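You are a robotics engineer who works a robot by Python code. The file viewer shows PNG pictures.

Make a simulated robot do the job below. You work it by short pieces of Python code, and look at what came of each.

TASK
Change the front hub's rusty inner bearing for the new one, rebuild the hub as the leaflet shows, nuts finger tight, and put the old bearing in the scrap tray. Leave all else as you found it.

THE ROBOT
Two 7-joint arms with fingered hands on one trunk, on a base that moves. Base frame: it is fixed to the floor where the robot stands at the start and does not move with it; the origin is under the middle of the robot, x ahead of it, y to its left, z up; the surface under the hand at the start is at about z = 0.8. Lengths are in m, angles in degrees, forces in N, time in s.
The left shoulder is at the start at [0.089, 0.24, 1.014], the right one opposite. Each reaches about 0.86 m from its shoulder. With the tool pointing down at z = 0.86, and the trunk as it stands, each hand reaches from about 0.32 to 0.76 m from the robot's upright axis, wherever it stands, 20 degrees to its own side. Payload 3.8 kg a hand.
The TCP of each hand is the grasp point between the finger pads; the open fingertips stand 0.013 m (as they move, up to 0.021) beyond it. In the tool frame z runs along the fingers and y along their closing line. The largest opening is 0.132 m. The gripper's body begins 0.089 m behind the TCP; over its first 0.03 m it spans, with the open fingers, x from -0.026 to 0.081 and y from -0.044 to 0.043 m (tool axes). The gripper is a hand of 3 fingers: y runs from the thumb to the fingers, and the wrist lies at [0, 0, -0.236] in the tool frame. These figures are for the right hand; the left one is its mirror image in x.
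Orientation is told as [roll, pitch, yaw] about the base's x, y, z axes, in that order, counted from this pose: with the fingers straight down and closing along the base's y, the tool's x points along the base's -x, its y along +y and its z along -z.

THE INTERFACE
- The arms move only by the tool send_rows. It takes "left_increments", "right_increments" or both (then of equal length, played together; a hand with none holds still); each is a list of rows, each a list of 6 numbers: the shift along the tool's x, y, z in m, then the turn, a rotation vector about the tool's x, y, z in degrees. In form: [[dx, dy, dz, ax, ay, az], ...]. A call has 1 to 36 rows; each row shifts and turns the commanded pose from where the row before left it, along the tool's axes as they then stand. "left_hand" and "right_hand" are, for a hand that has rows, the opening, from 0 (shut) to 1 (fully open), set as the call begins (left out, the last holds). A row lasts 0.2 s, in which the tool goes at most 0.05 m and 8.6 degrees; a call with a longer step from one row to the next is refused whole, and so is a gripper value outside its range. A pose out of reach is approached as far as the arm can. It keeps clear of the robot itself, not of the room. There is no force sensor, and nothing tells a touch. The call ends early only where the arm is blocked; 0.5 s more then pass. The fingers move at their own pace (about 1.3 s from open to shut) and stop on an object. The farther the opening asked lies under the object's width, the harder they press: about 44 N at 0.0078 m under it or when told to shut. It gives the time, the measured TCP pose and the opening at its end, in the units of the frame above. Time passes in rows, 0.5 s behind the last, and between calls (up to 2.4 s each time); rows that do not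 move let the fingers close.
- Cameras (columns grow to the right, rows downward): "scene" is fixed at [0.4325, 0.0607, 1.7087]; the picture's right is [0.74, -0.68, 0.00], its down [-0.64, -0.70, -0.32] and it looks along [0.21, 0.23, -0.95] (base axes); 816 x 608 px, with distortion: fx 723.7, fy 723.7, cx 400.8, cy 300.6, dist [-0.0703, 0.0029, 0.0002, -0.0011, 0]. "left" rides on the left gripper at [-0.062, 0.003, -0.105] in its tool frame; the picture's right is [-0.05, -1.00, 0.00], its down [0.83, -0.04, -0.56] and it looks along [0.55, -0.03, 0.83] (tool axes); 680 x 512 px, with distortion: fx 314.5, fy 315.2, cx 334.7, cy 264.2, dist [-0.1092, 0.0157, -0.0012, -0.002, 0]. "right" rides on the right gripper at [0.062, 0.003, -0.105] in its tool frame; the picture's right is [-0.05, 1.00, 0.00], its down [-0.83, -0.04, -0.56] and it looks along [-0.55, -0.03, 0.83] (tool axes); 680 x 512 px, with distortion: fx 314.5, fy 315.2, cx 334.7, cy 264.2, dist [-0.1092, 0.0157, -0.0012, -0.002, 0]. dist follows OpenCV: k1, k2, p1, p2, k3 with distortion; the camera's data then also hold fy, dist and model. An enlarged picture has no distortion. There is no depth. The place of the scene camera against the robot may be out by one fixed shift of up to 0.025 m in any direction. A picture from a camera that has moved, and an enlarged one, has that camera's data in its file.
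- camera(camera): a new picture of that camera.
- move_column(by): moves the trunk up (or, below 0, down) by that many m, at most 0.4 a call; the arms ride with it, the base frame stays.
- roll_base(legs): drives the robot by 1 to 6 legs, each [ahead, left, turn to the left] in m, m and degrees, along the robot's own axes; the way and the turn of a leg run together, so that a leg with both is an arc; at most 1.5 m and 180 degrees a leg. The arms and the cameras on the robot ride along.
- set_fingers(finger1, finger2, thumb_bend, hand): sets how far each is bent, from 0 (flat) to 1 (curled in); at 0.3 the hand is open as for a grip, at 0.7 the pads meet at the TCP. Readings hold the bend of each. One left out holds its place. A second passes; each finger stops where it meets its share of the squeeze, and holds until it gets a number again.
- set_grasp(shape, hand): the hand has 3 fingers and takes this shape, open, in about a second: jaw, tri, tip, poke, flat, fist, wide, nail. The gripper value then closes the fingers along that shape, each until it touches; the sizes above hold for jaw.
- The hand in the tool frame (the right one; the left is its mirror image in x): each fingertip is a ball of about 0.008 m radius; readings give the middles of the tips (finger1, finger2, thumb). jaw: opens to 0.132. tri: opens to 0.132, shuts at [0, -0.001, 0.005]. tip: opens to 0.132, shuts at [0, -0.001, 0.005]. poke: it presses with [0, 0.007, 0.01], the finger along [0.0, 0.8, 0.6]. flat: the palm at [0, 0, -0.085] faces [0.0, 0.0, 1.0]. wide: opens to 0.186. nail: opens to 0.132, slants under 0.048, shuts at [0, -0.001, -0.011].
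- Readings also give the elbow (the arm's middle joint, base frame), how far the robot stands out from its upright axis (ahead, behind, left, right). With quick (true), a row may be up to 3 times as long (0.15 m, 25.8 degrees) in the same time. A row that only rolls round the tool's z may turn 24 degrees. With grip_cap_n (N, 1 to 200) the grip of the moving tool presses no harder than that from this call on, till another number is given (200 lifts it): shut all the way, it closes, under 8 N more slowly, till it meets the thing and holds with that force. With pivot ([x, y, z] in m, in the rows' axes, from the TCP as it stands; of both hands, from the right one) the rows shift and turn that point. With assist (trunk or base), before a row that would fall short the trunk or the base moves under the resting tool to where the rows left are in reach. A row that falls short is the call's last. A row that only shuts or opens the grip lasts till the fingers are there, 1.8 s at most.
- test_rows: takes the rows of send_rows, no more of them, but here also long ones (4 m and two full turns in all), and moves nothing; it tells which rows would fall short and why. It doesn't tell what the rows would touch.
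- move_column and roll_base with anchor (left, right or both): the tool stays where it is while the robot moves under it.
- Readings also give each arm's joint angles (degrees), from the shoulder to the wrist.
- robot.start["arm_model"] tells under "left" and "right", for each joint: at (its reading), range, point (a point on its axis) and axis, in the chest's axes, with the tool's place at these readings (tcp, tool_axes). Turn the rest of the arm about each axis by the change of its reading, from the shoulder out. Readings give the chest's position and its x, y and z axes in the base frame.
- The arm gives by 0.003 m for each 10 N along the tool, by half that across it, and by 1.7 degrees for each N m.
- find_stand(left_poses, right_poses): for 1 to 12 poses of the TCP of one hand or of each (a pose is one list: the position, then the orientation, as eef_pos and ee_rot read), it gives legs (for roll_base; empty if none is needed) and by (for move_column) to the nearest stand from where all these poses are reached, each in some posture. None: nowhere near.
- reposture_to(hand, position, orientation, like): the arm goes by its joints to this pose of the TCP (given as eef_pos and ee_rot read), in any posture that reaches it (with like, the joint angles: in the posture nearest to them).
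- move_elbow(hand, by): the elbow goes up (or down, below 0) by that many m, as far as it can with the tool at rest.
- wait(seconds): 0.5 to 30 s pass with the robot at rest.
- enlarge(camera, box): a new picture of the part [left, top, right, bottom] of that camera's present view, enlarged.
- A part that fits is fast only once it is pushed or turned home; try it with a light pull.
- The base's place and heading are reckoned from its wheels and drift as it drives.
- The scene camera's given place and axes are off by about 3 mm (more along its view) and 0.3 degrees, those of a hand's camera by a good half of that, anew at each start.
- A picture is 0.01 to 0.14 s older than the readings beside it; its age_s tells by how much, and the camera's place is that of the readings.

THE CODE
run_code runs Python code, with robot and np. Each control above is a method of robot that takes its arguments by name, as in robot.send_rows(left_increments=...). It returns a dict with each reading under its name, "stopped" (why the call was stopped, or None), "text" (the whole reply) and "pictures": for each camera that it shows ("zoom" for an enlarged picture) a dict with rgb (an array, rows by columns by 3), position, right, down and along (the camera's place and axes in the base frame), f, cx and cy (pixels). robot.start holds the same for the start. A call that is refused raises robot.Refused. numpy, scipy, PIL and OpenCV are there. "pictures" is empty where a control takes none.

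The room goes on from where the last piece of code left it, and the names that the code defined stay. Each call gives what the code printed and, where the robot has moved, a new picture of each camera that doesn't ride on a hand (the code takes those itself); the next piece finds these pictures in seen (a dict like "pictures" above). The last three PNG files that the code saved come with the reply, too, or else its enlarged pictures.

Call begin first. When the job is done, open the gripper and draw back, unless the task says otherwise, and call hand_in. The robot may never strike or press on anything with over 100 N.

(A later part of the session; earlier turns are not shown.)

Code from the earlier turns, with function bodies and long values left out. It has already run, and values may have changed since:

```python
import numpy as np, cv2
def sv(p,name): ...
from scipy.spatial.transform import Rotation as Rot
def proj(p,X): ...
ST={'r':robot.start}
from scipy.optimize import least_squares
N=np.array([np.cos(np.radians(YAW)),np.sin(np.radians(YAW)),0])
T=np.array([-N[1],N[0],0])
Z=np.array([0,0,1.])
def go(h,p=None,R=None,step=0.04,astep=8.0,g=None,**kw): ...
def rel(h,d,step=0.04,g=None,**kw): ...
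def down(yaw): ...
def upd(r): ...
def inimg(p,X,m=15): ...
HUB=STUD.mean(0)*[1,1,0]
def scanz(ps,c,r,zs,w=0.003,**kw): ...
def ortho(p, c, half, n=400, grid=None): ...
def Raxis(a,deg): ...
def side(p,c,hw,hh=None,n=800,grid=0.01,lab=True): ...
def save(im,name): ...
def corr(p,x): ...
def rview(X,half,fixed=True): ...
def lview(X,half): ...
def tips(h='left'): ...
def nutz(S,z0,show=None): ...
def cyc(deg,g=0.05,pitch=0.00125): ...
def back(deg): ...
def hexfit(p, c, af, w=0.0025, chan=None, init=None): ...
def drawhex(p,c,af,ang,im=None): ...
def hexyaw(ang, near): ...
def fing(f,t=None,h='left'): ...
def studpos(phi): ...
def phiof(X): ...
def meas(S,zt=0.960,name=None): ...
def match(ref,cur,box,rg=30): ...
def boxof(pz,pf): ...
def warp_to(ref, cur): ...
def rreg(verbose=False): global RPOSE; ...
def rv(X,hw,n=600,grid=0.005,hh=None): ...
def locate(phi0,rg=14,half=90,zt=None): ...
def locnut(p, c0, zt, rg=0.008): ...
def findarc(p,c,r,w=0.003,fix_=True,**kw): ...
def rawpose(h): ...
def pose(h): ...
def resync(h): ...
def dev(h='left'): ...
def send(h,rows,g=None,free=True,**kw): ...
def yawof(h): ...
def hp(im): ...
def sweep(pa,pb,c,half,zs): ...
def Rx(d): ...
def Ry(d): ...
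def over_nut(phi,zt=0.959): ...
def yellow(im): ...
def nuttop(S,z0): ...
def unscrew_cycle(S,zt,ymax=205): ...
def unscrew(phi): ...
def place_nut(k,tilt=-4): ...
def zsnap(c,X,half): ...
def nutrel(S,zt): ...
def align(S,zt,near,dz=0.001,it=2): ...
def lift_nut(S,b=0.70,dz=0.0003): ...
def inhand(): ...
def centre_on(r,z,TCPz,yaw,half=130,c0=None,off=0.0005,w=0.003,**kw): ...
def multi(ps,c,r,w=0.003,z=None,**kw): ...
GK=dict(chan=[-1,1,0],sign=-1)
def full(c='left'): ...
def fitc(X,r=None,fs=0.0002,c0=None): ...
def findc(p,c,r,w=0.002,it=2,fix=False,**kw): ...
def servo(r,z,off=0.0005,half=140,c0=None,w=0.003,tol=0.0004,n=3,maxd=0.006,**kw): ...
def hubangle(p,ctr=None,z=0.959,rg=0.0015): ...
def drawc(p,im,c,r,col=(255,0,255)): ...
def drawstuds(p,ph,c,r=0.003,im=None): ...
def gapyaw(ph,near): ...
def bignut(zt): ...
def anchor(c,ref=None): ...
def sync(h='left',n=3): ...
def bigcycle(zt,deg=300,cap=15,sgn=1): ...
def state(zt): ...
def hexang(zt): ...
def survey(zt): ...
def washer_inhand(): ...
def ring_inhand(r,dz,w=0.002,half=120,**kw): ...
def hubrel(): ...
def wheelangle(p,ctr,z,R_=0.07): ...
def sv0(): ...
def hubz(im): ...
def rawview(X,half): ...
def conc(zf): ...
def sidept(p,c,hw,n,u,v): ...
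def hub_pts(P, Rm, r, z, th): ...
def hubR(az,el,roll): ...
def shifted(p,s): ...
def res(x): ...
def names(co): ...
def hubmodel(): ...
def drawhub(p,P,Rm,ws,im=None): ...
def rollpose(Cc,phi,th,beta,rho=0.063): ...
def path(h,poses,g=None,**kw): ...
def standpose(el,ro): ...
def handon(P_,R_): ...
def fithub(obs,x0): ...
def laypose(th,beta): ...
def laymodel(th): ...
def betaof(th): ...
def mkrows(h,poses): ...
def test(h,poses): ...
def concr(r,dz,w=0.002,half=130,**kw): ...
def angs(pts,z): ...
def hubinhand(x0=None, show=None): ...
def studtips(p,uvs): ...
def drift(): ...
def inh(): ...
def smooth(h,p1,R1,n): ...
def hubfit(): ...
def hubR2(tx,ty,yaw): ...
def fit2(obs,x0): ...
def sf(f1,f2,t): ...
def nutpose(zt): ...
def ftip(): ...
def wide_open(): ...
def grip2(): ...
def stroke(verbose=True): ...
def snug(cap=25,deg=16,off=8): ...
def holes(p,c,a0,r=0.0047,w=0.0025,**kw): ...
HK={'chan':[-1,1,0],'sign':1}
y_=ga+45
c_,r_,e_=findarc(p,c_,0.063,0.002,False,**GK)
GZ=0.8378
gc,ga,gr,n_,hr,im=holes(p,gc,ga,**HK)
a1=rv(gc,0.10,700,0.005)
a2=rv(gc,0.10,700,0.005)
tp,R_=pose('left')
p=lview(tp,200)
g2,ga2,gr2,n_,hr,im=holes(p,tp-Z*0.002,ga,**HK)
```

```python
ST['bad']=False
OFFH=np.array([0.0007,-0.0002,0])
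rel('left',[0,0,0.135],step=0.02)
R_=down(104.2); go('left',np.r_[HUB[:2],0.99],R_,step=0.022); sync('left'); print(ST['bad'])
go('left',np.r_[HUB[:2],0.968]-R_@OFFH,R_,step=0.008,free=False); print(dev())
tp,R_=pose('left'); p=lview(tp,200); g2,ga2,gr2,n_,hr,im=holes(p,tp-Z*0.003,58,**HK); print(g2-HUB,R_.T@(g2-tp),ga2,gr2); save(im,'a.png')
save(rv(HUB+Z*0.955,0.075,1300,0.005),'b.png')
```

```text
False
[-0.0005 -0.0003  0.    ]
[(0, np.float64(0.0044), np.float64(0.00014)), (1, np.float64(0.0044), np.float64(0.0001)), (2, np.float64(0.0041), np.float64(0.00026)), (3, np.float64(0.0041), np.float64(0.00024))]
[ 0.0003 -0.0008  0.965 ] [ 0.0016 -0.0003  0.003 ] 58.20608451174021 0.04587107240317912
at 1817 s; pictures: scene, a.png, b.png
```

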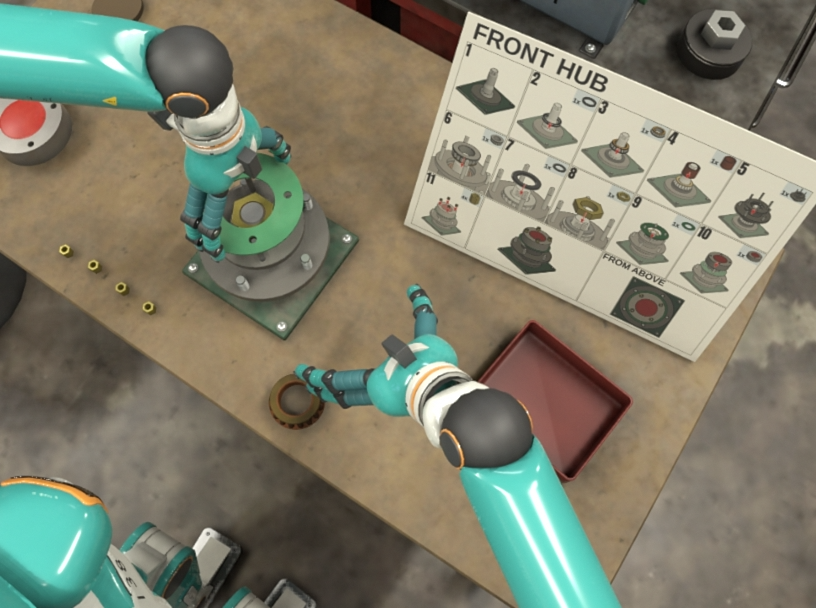

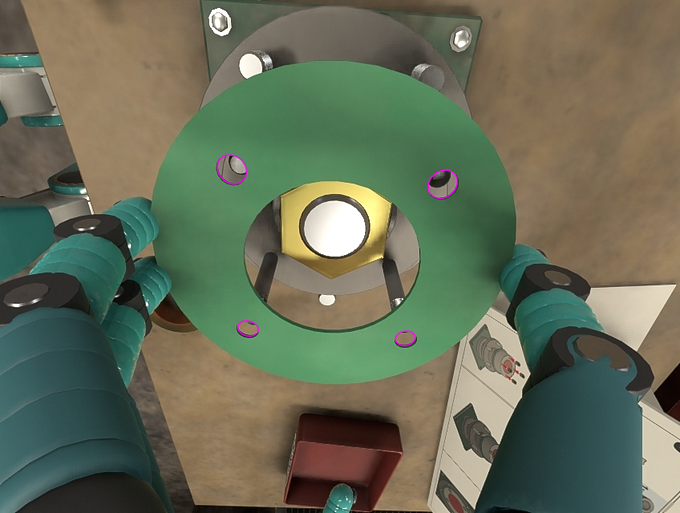

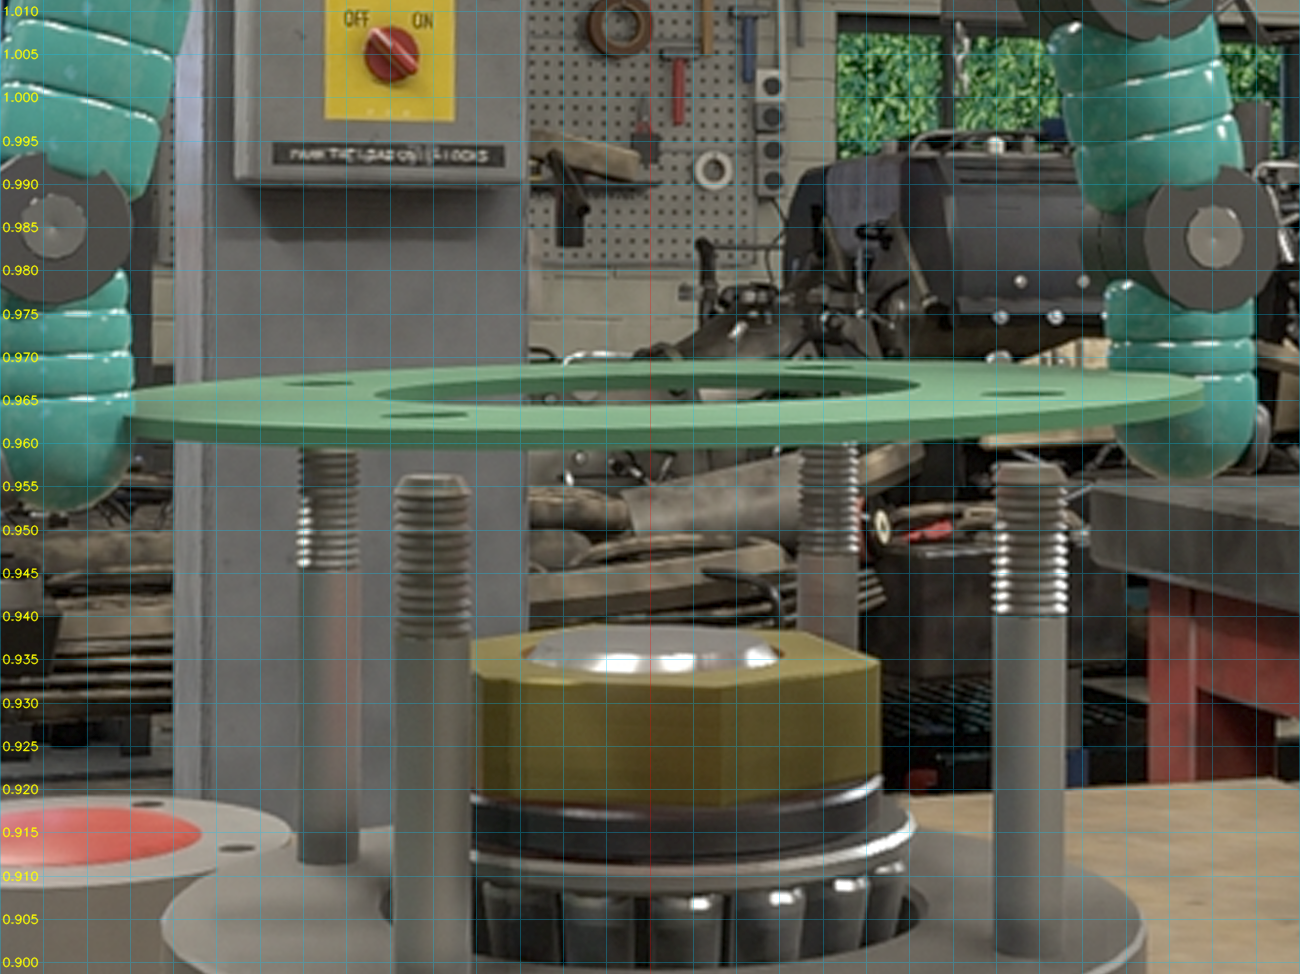

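```python
rel('left',[0.001,0.0003,-0.0035],free=False)
def throughholes(ztop,ph=58.2,half=43,ks=(0,1,2,3)):
    ims=[]
    for k in ks:
        a=np.radians(ph+90*k); X=np.r_[HUB[:2],ztop]+0.046*np.array([np.cos(a),np.sin(a),0]); p=lview(X,half)
        o=ortho(p,X,0.008,340,0.002); ims.append(o)
    return np.hstack(ims)
save(np.vstack([throughholes(0.9625),throughholes(0.959)]),'a.png')
save(rv(HUB+Z*0.955,0.075,1300,0.005),'b.png')
```

```text
at 1817 s; pictures: scene, a.png, b.png
```

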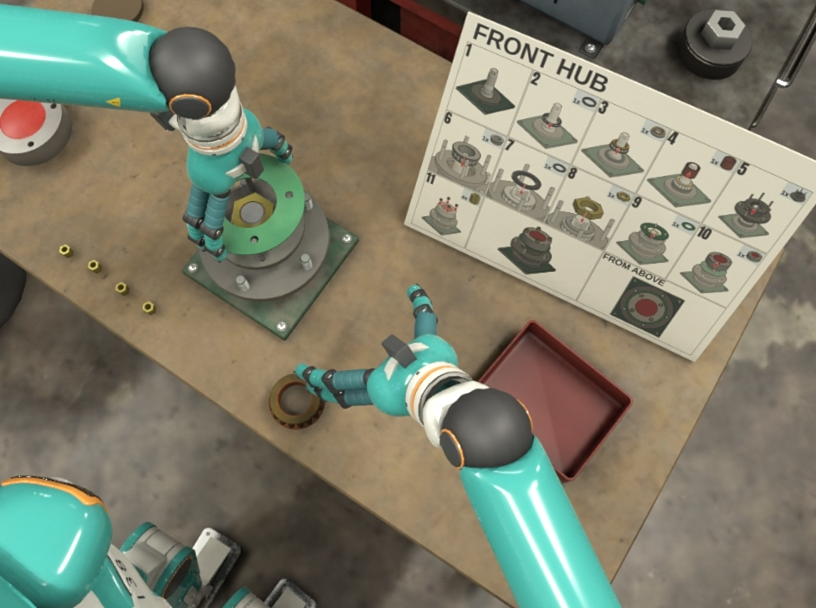

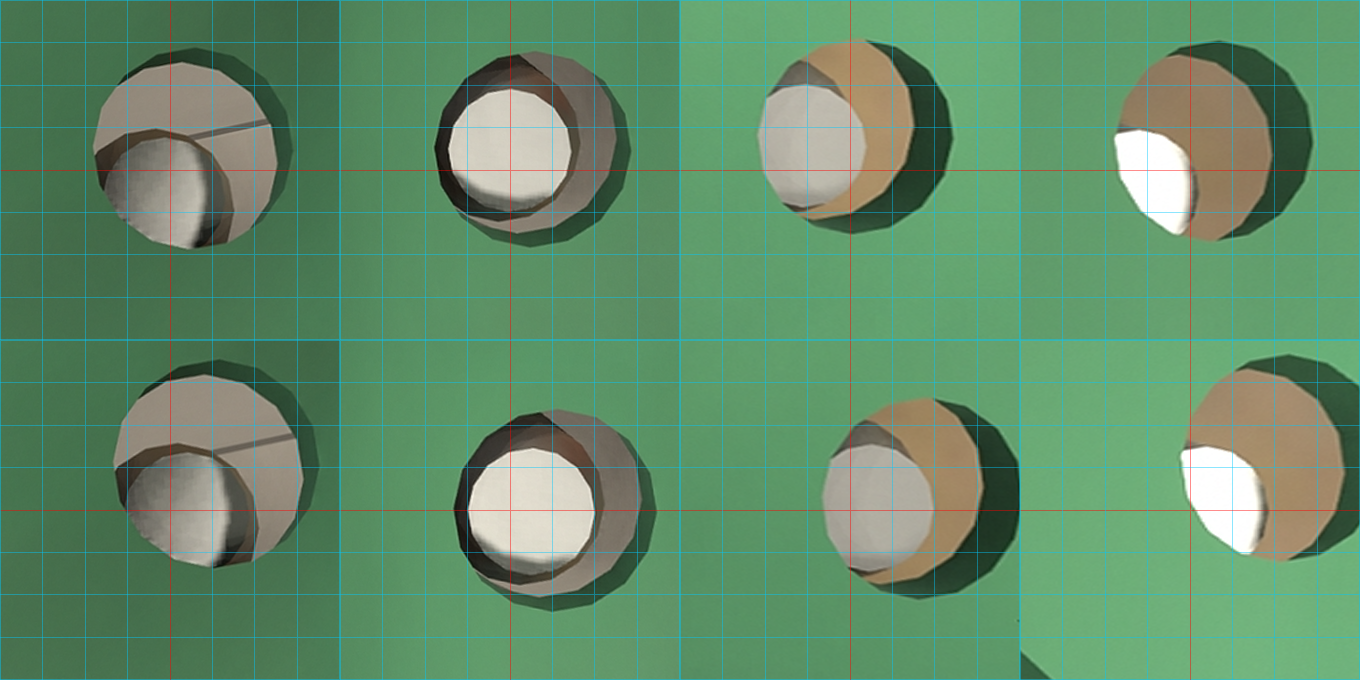

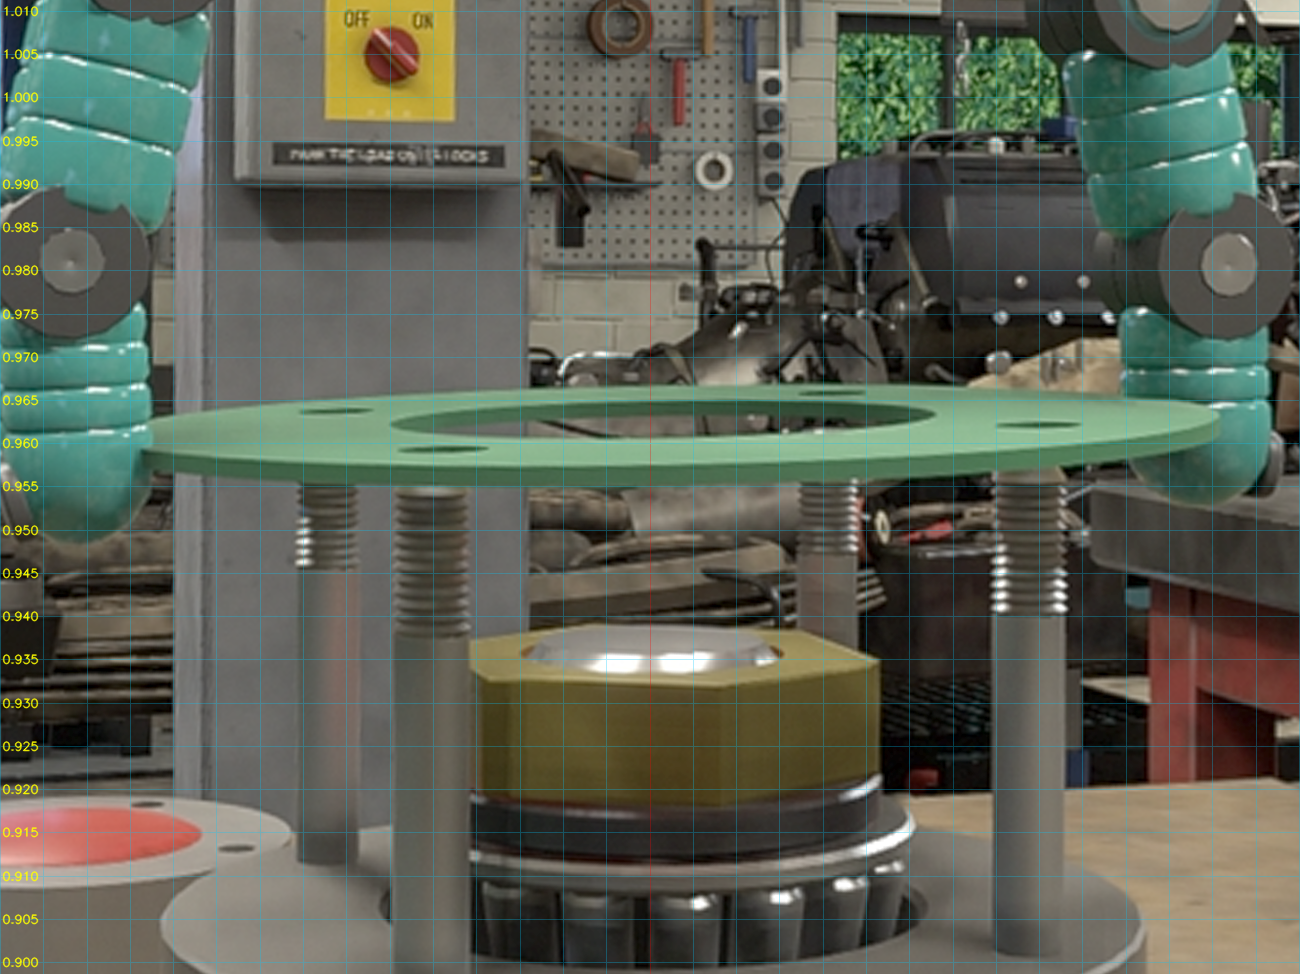

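```python
rel('left',-N*0.0008+[0,0,-0.0012],free=False)
a1=throughholes(0.9613)
rel('left',[0,0,-0.003],step=0.0015,free=False); print(dev())
a2=throughholes(0.9585)
save(np.vstack([a1,a2]),'a.png')
save(rv(HUB+Z*0.955,0.075,1300,0.005),'b.png')
```

```text
[-0.0003  0.0001  0.0003]
at 1818 s; pictures: scene, a.png, b.png
```

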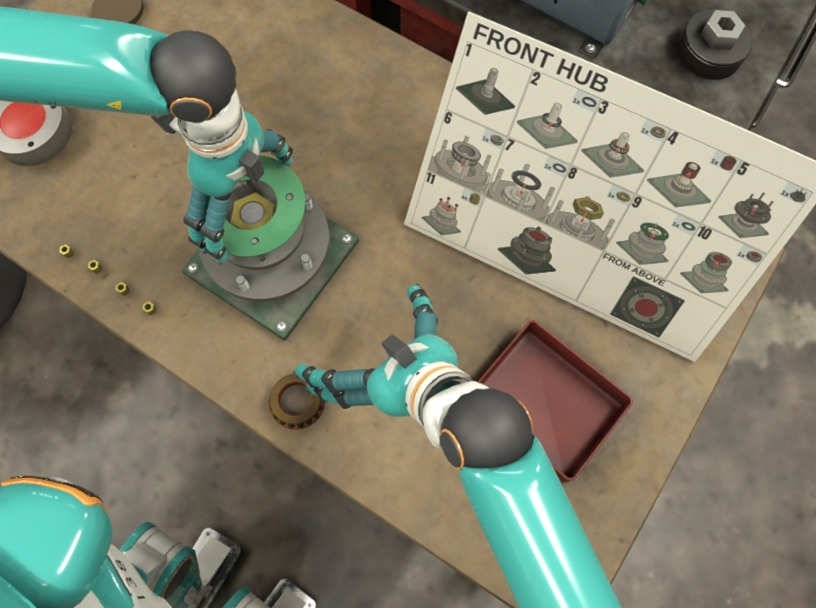

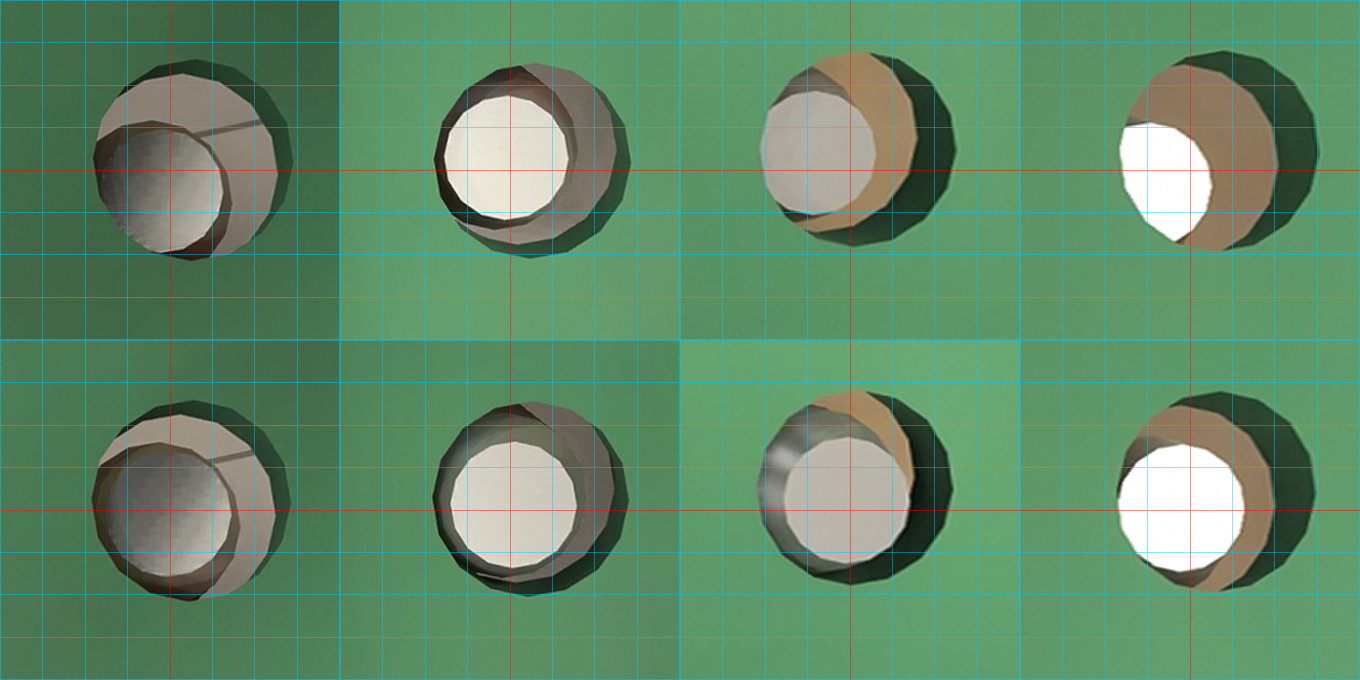

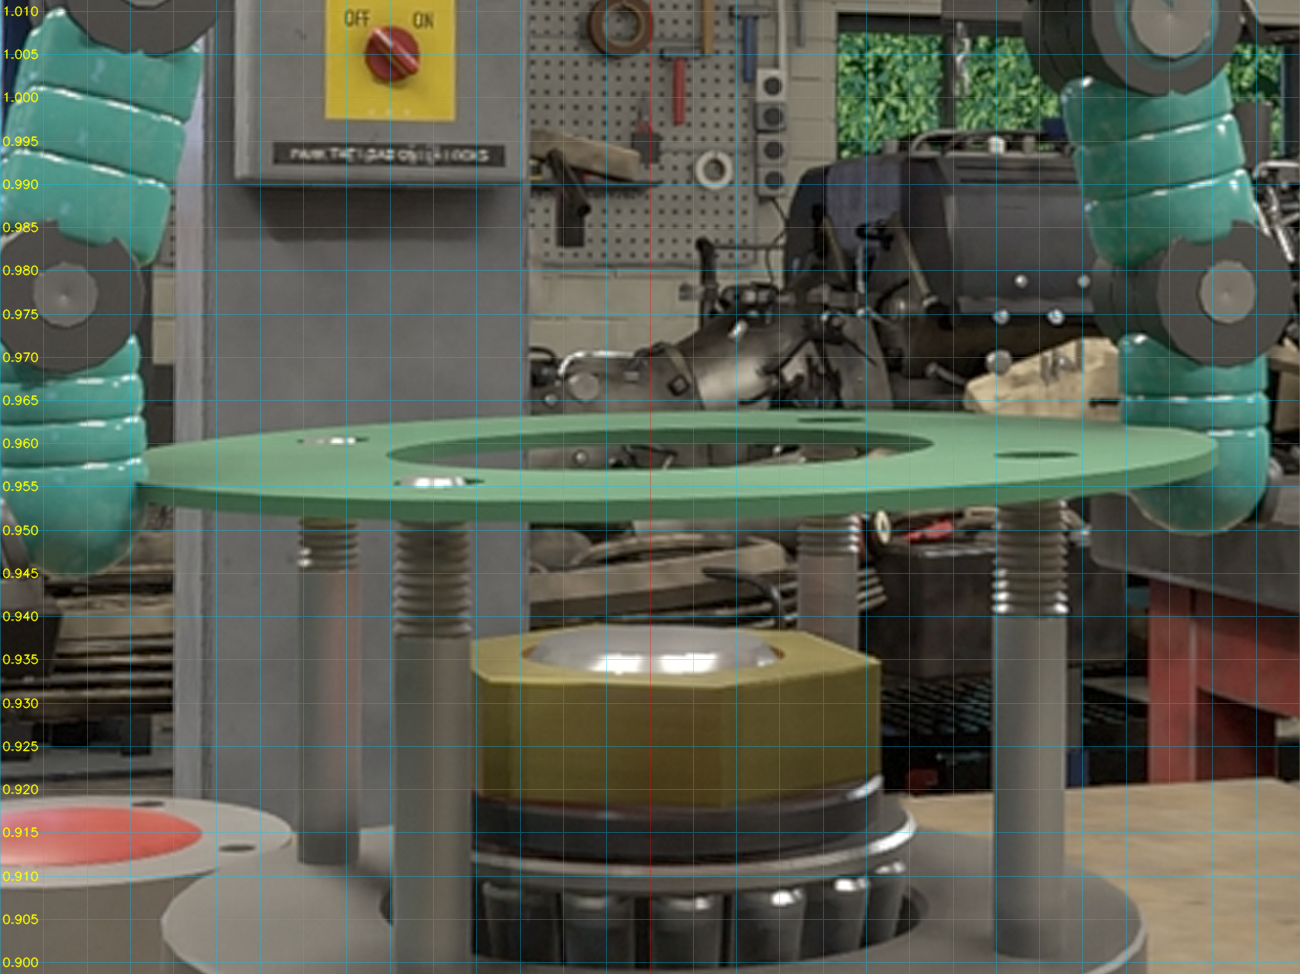

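```python
rel('left',-N*0.0005+T*0.0006+[0,0,-0.003],free=False); XY=pose('left')[0][:2].copy()
ims=[]
for z_ in (0.948,0.935,0.922,0.915,0.9115):
    go('left',np.r_[XY,z_],step=0.004,free=False); print(z_,dev(),ST['r']['left_grip_width'])
    if z_ in (0.935,0.9115): ims.append(rv(HUB+Z*0.925,0.075,700,0.005))
    if dev()[2]>0.003: break
save(np.hstack(ims),'b.png')
```

```text
0.948 [ 0.0001 -0.0014 -0.0009] 0.1184
0.935 [ 0.0011 -0.0008 -0.0001] 0.1184
0.922 [-0.0004 -0.001  -0.0003] 0.1184
0.915 [-0.0005 -0.0007 -0.0006] 0.1184
0.9115 [ 0.     -0.0018  0.0002] 0.1183
at 1823 s; pictures: scene, b.png
```

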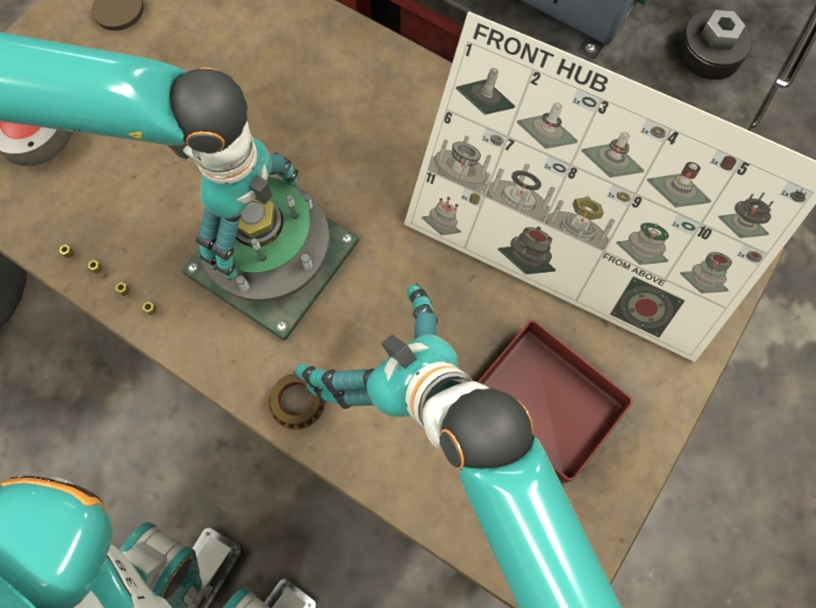

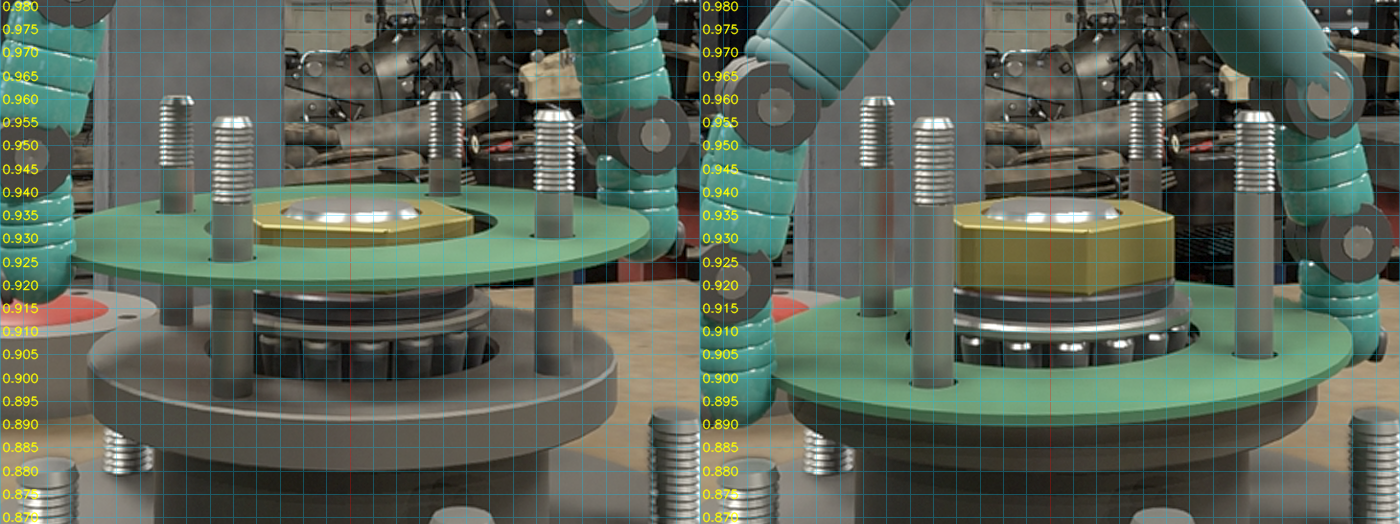

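```python
rel('left',[0,0,-0.0015],free=False); print(dev())
send('left',[[0]*6]*2,g=1.0,free=False)
go('left',np.r_[XY,0.932],step=0.006,free=False)
send('left',[[0]*6],g=0.6,grip_cap_n=20,free=False); tips()
for z_ in (0.925,0.922,0.919):
    go('left',np.r_[XY,z_],step=0.003,free=False); print(z_,dev())
    if dev()[2]>0.0035: break
go('left',np.r_[XY,0.935],step=0.006,free=False); go('left',np.r_[XY,0.995],step=0.02)
save(rv(HUB+Z*0.92,0.075,1200,0.005),'b.png')
ST['bad']=False
go('left',np.r_[0.4245,0.848,0.995],down(60),step=0.035,g=1.0); go('left',np.r_[0.4245,0.848,0.885],down(60),step=0.03); sync('left'); print(ST['bad'])
CZT=0.834
p=lview(np.r_[0.4245,0.848,CZT],170); c_,r_,e_=findarc(p,np.r_[0.4245,0.848,CZT],0.056,0.004,False); print(c_,r_,e_); save(drawc(p,p['rgb'].copy(),c_,r_),'a.png')
```

```text
[ 0.0014 -0.0012  0.0003]
w 0.0793 [0.46, 0.46, 0.47] [[-0.0125, 0.047, 0.0057], [0.0122, 0.0483, 0.0061], [-0.0002, -0.0496, 0.0053]]
0.925 [ 0.0005 -0.0017  0.0001]
0.922 [ 0.0003 -0.001   0.0027]
0.919 [ 0.0008 -0.0003  0.0044]
False
[0.4254 0.8458 0.834 ] 0.056577259004009464 4.501809916597835e-05
at 1838 s; pictures: scene, b.png, a.png
```

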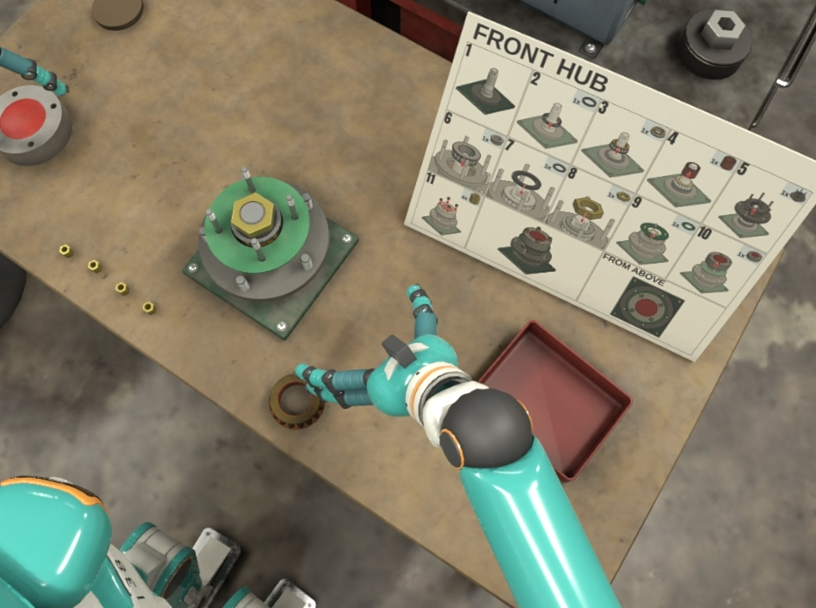

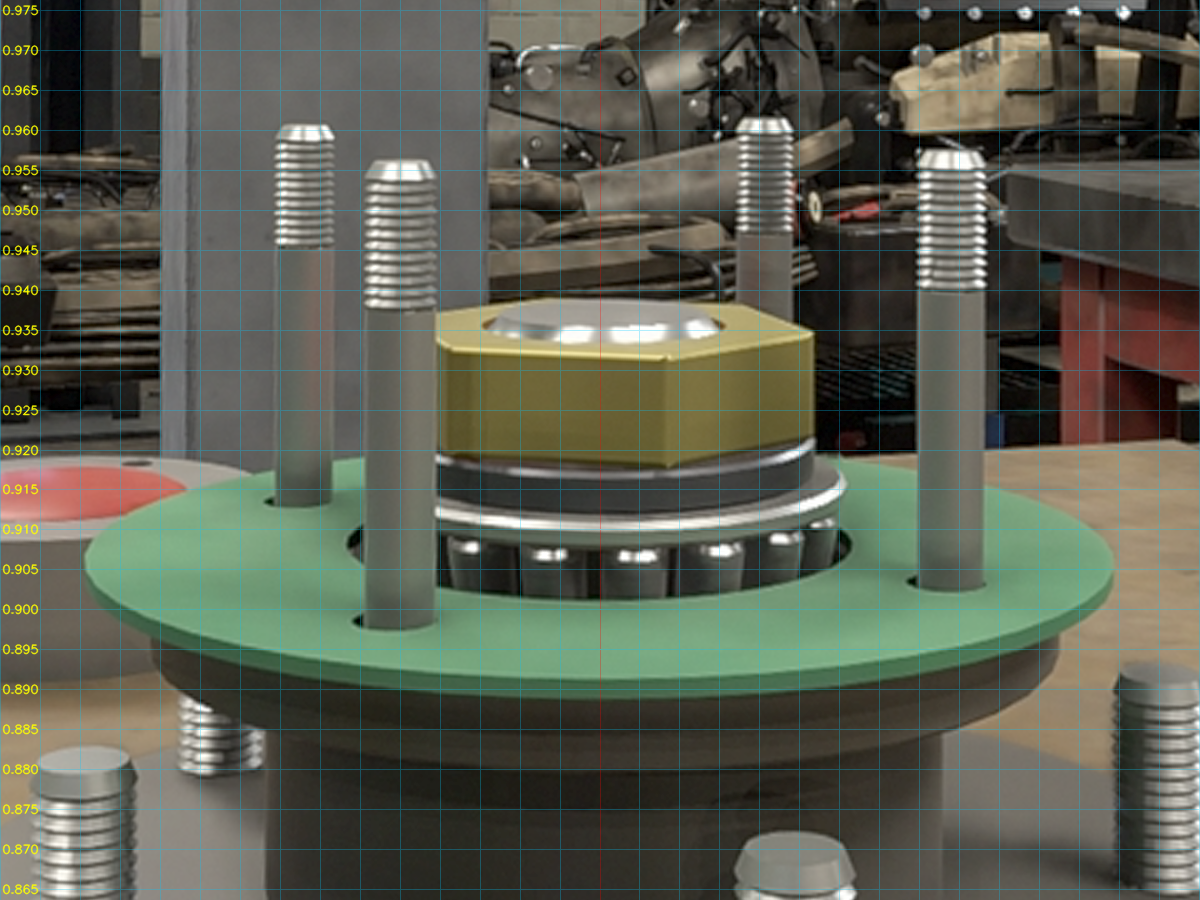

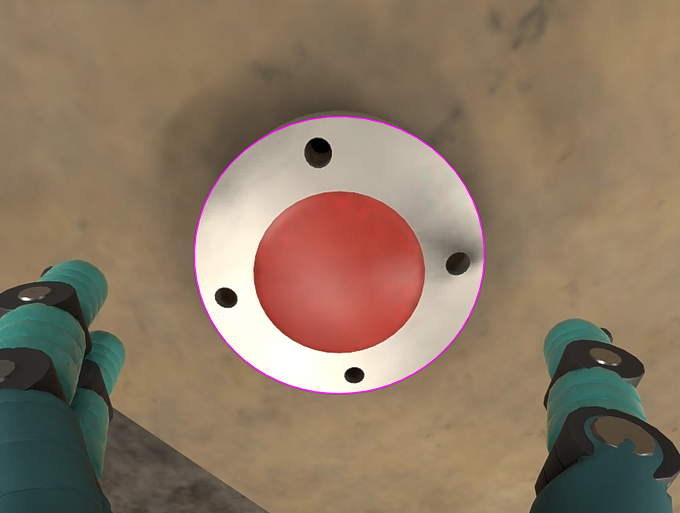

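```python
CZT=0.8348; c_[2]=CZT; CK={'chan':[1,1,1],'sign':1}
cc,ca,cr,n_,hr,im=holes(p,c_,70,**CK); print(cc,ca,cr,n_,hr); assert n_>=3
R_=down(ca-45); go('left',np.r_[cc[:2],0.856],R_,step=0.012); sync('left')
p=lview(cc,190); cc,ca,cr,n_,hr,im=holes(p,cc,ca,**CK); print(cc,ca,cr,n_,hr); assert n_>=3
R_=down(ca-45); go('left',np.r_[cc[:2],0.8225]+R_[:,1]*0.0002,R_,step=0.008,free=False); print(dev())
send('left',[[0]*6]*2,g=0.6,grip_cap_n=35,free=False); tips(); print(dev())
tp,R_=pose('left'); p=lview(cc,200); c0_,ca0,cr,n_,hr,im0=holes(p,cc,ca,**CK); print(R_.T@(c0_-tp),ca0,cr)
smooth('left',tp+Z*0.025,R_,8); upd(robot.wait(seconds=1.5)); print(dev()); tips()
tp,R_=pose('left'); p=lview(tp+Z*0.012,200); c1_,ca1,cr,n_,hr,im=holes(p,np.r_[c0_[:2],tp[2]+0.0123],ca0,**CK); print(R_.T@(c1_-tp),ca1,cr); save(np.hstack([im0,im]),'a.png')
save(rv(tp,0.10,1000,0.005),'b.png')
```

```text
[(0, np.float64(0.0046), np.float64(4e-05)), (1, np.float64(0.0045), np.float64(4e-05)), (2, np.float64(0.0045), np.float64(6e-05)), (3, np.float64(0.0046), np.float64(3e-05))]
[0.4256 0.8461 0.8348] 72.12656964121786 0.04627627561783666 4 0.004557016032965537
[(0, np.float64(0.0045), np.float64(3e-05)), (1, np.float64(0.0045), np.float64(3e-05)), (2, np.float64(0.0045), np.float64(5e-05)), (3, np.float64(0.0045), np.float64(4e-05))]
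[0.4272 0.8473 0.8348] 72.33426683443649 0.0453958868011789 4 0.004497565307654636
[-0.0018  0.0008  0.0014]
w 0.1025 [0.4, 0.39, 0.38] [[-0.0123, 0.0586, 0.0062], [0.0122, 0.0583, 0.0045], [0.0002, -0.0622, 0.0053]]
[-0.0019 -0.0008  0.0031]
[(0, np.float64(0.0045), np.float64(3e-05)), (1, np.float64(0.0045), np.float64(5e-05)), (2, np.float64(0.0045), np.float64(5e-05)), (3, np.float64(0.0045), np.float64(3e-05))]
[ 0.     -0.0007 -0.0123] 71.6504005323761 0.04527981987716837
[-0.0011 -0.0008  0.0033]
w 0.102 [0.4, 0.39, 0.39] [[-0.0123, 0.0586, 0.0062], [0.0122, 0.0583, 0.0045], [0.0002, -0.0622, 0.0053]]
[(0, np.float64(0.0045), np.float64(2e-05)), (1, np.float64(0.0045), np.float64(4e-05)), (2, np.float64(0.0045), np.float64(5e-05)), (3, np.float64(0.0045), np.float64(3e-05))]
[-0.0001 -0.0005 -0.0123] 71.53012567191855 0.04520385707952122
at 1847 s; pictures: scene, a.png, b.png
```

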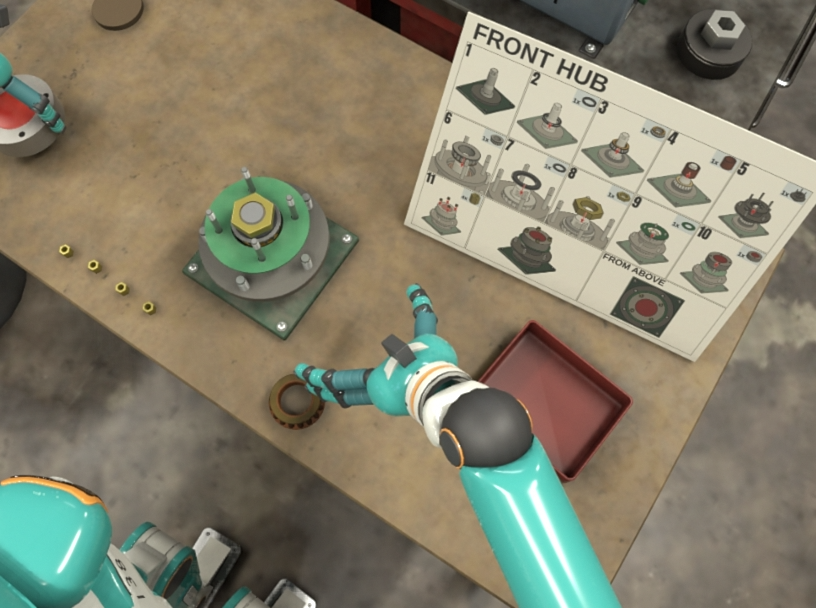

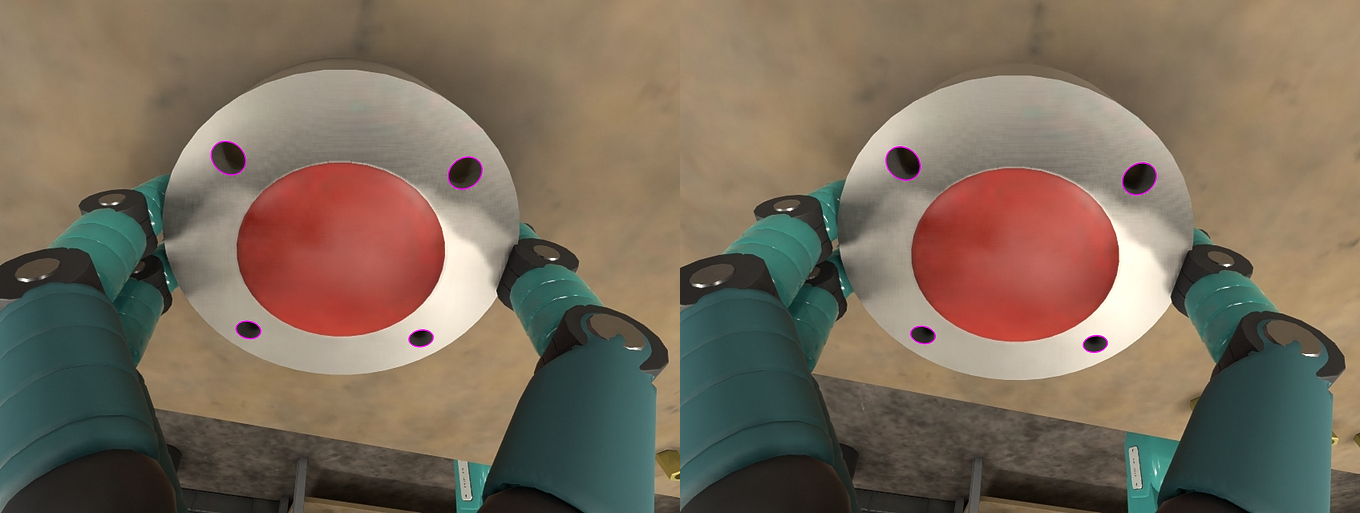

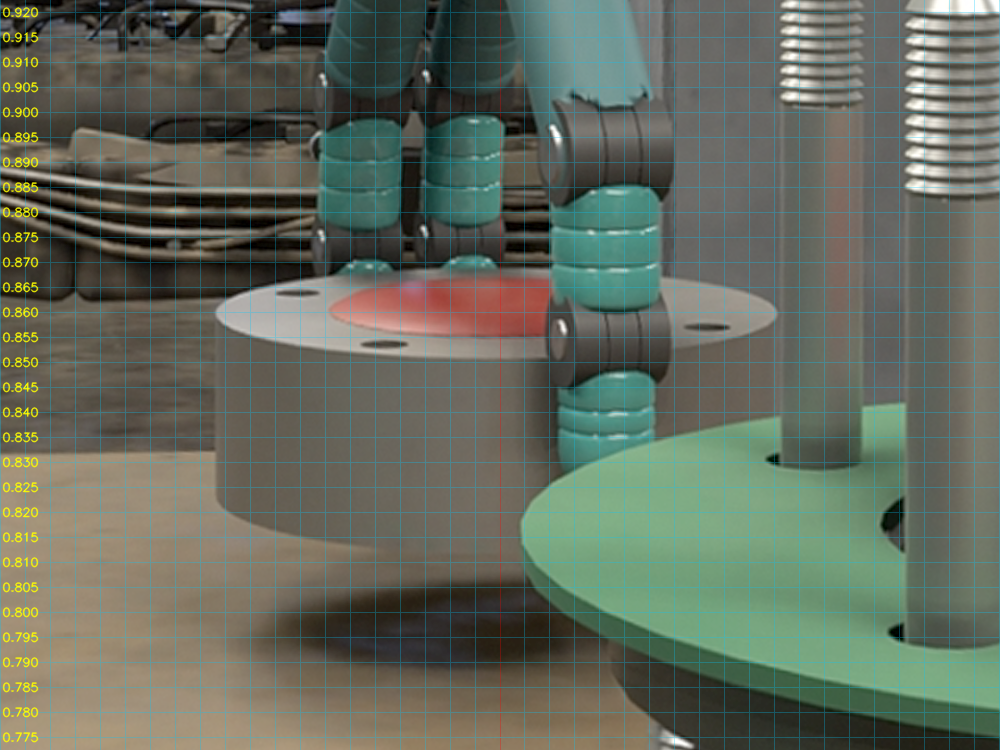

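```python
ST['bad']=False
tp,R_=pose('left'); smooth('left',np.r_[tp[:2],1.005],R_,10)
R_=down(104.0); smooth('left',np.r_[HUB[:2],1.005],R_,24); sync('left'); print(ST['bad']); tips()
go('left',np.r_[HUB[:2],0.992]+R_[:,1]*0.0005,R_,step=0.005,free=False); print(dev())
def capfit(dz=0.010):
    tp,R=pose('left'); p=lview(tp+Z*dz,200); U=[]
    for k in range(4):
        a=np.radians(58.2+90*k); g=tp+Z*dz+0.046*np.array([np.cos(a),np.sin(a),0]); cc,rr,e=findc(p,g,0.0045,0.0025,it=3,**CK); U.append(proj(p,cc)[0])
    def rs(x):
        Rm_=hubR2(*x[3:6]); return np.concatenate([proj(p,x[:3]+Rm_@np.array([0.046*np.cos(np.radians(90*k)),0.046*np.sin(np.radians(90*k)),0]))[0]-U[k] for k in range(4)])
    s=least_squares(rs,np.r_[tp+Z*dz,0,0,58.2],x_scale=[.01,.01,.01,5,5,5]); print('cap',(s.x[:3]-HUB).round(4),s.x[3:].round(2),s.fun.round(2)); return s.x,p
xc,p=capfit(); sv(p,'a.png')
save(rv(HUB+Z*0.97,0.075,1300,0.005),'b.png')
```

```text
False
w 0.1018 [0.4, 0.39, 0.39] [[-0.0123, 0.0586, 0.0062], [0.0122, 0.0583, 0.0045], [0.0002, -0.0622, 0.0053]]
[ 0.0004  0.0007 -0.0012]
cap [ 0.0003 -0.0011  1.0023] [-0.22 -0.54 58.21] [ 0.01 -0.   -0.01 -0.02  0.05  0.02 -0.05  0.01]
at 1857 s; pictures: scene, a.png, b.png
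```

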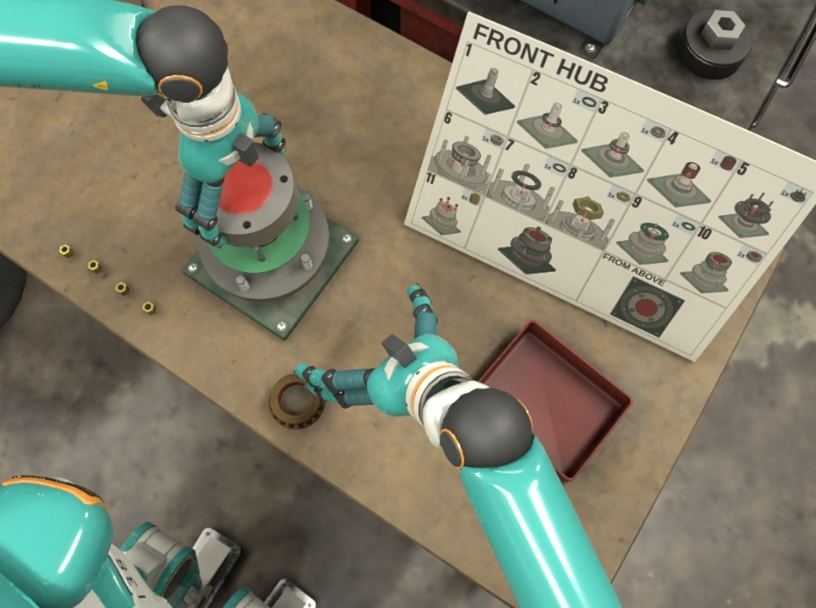

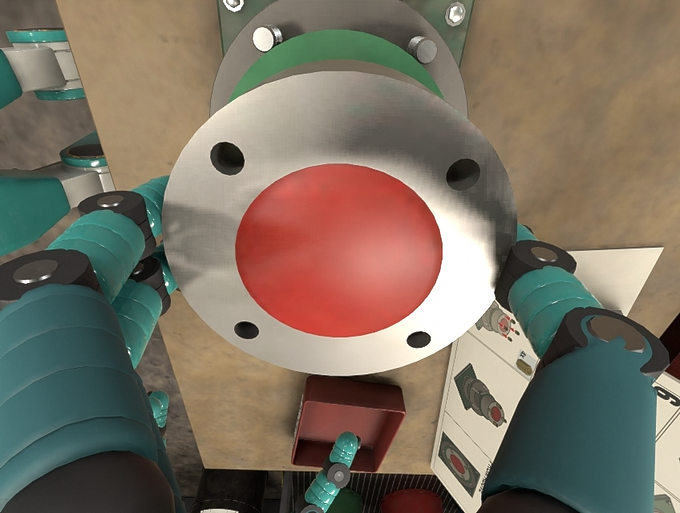

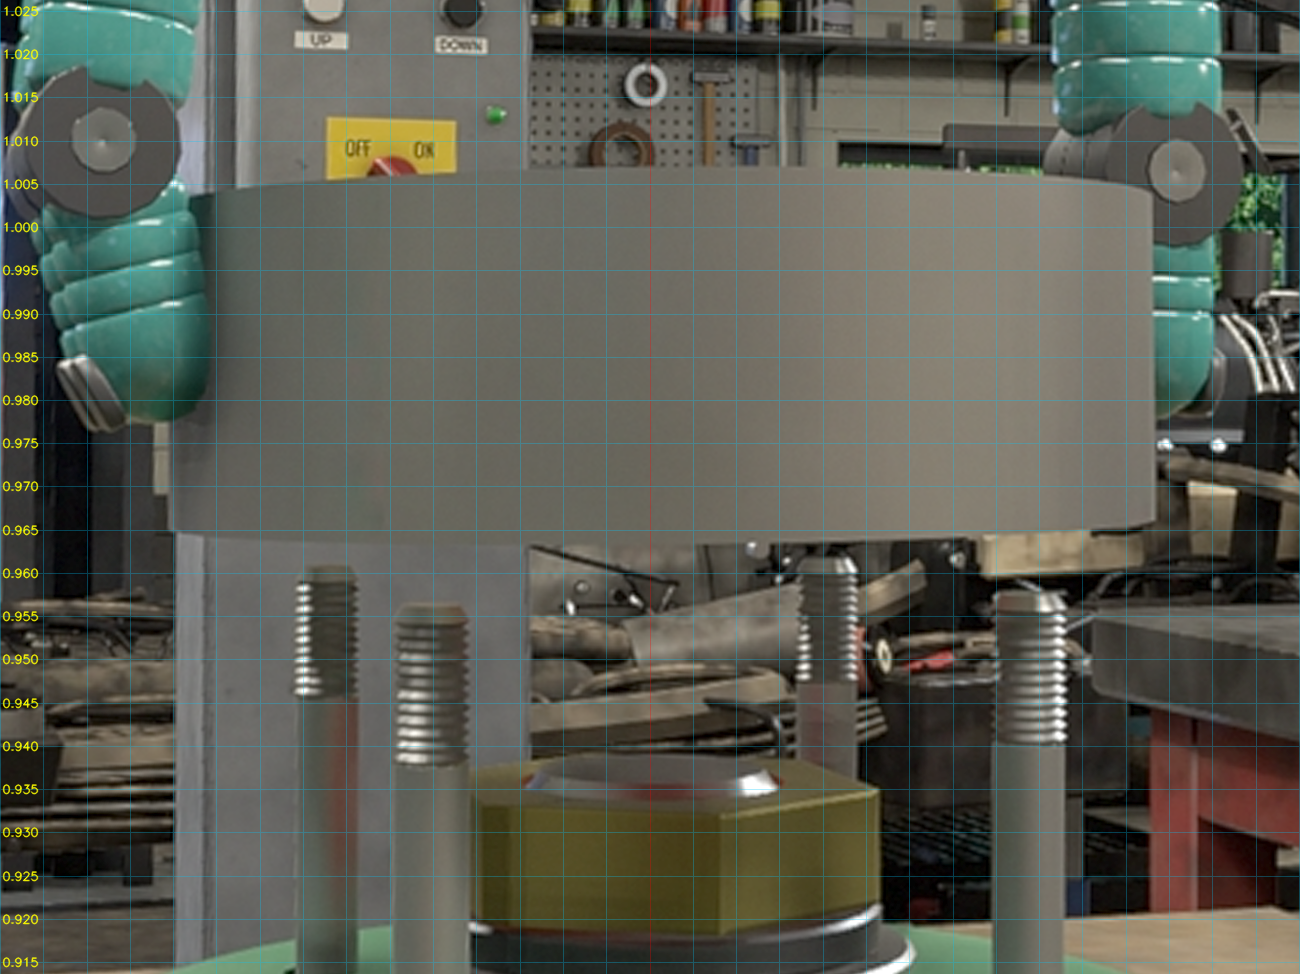

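```python
Rc=Rot.from_euler('xy',[0.25,0.55],degrees=True).as_matrix(); tp,R_=pose('left'); Pb=np.r_[tp[:2],0.966]
go('left',Pb+Rc@(tp-Pb)+[-0.0009,0.0011,-0.004],Rc@R_,step=0.002,astep=0.3,free=False)
xc,p=capfit()
im=rv(HUB+Z*0.97,0.075,1300,0.005); save(im,'b.png')
tp,R_=pose('left'); pw=lview(np.r_[HUB[:2]+T[:2]*0.03,0.90],200); cw,rw,ew=findarc(pw,np.r_[HUB[:2],0.8675],0.082,0.0015); print(cw-HUB,ew); save(drawc(pw,pw['rgb'].copy(),cw,rw),'a.png')
```

```text
cap [-0.0003 -0.0002  0.9983] [-0.    0.03 58.19] [-0.    0.02 -0.02 -0.04  0.06  0.03 -0.03 -0.01]
[0.0008 0.0008 0.8675] 0.00027630416907796496
at 1858 s; pictures: scene, b.png, a.png
```

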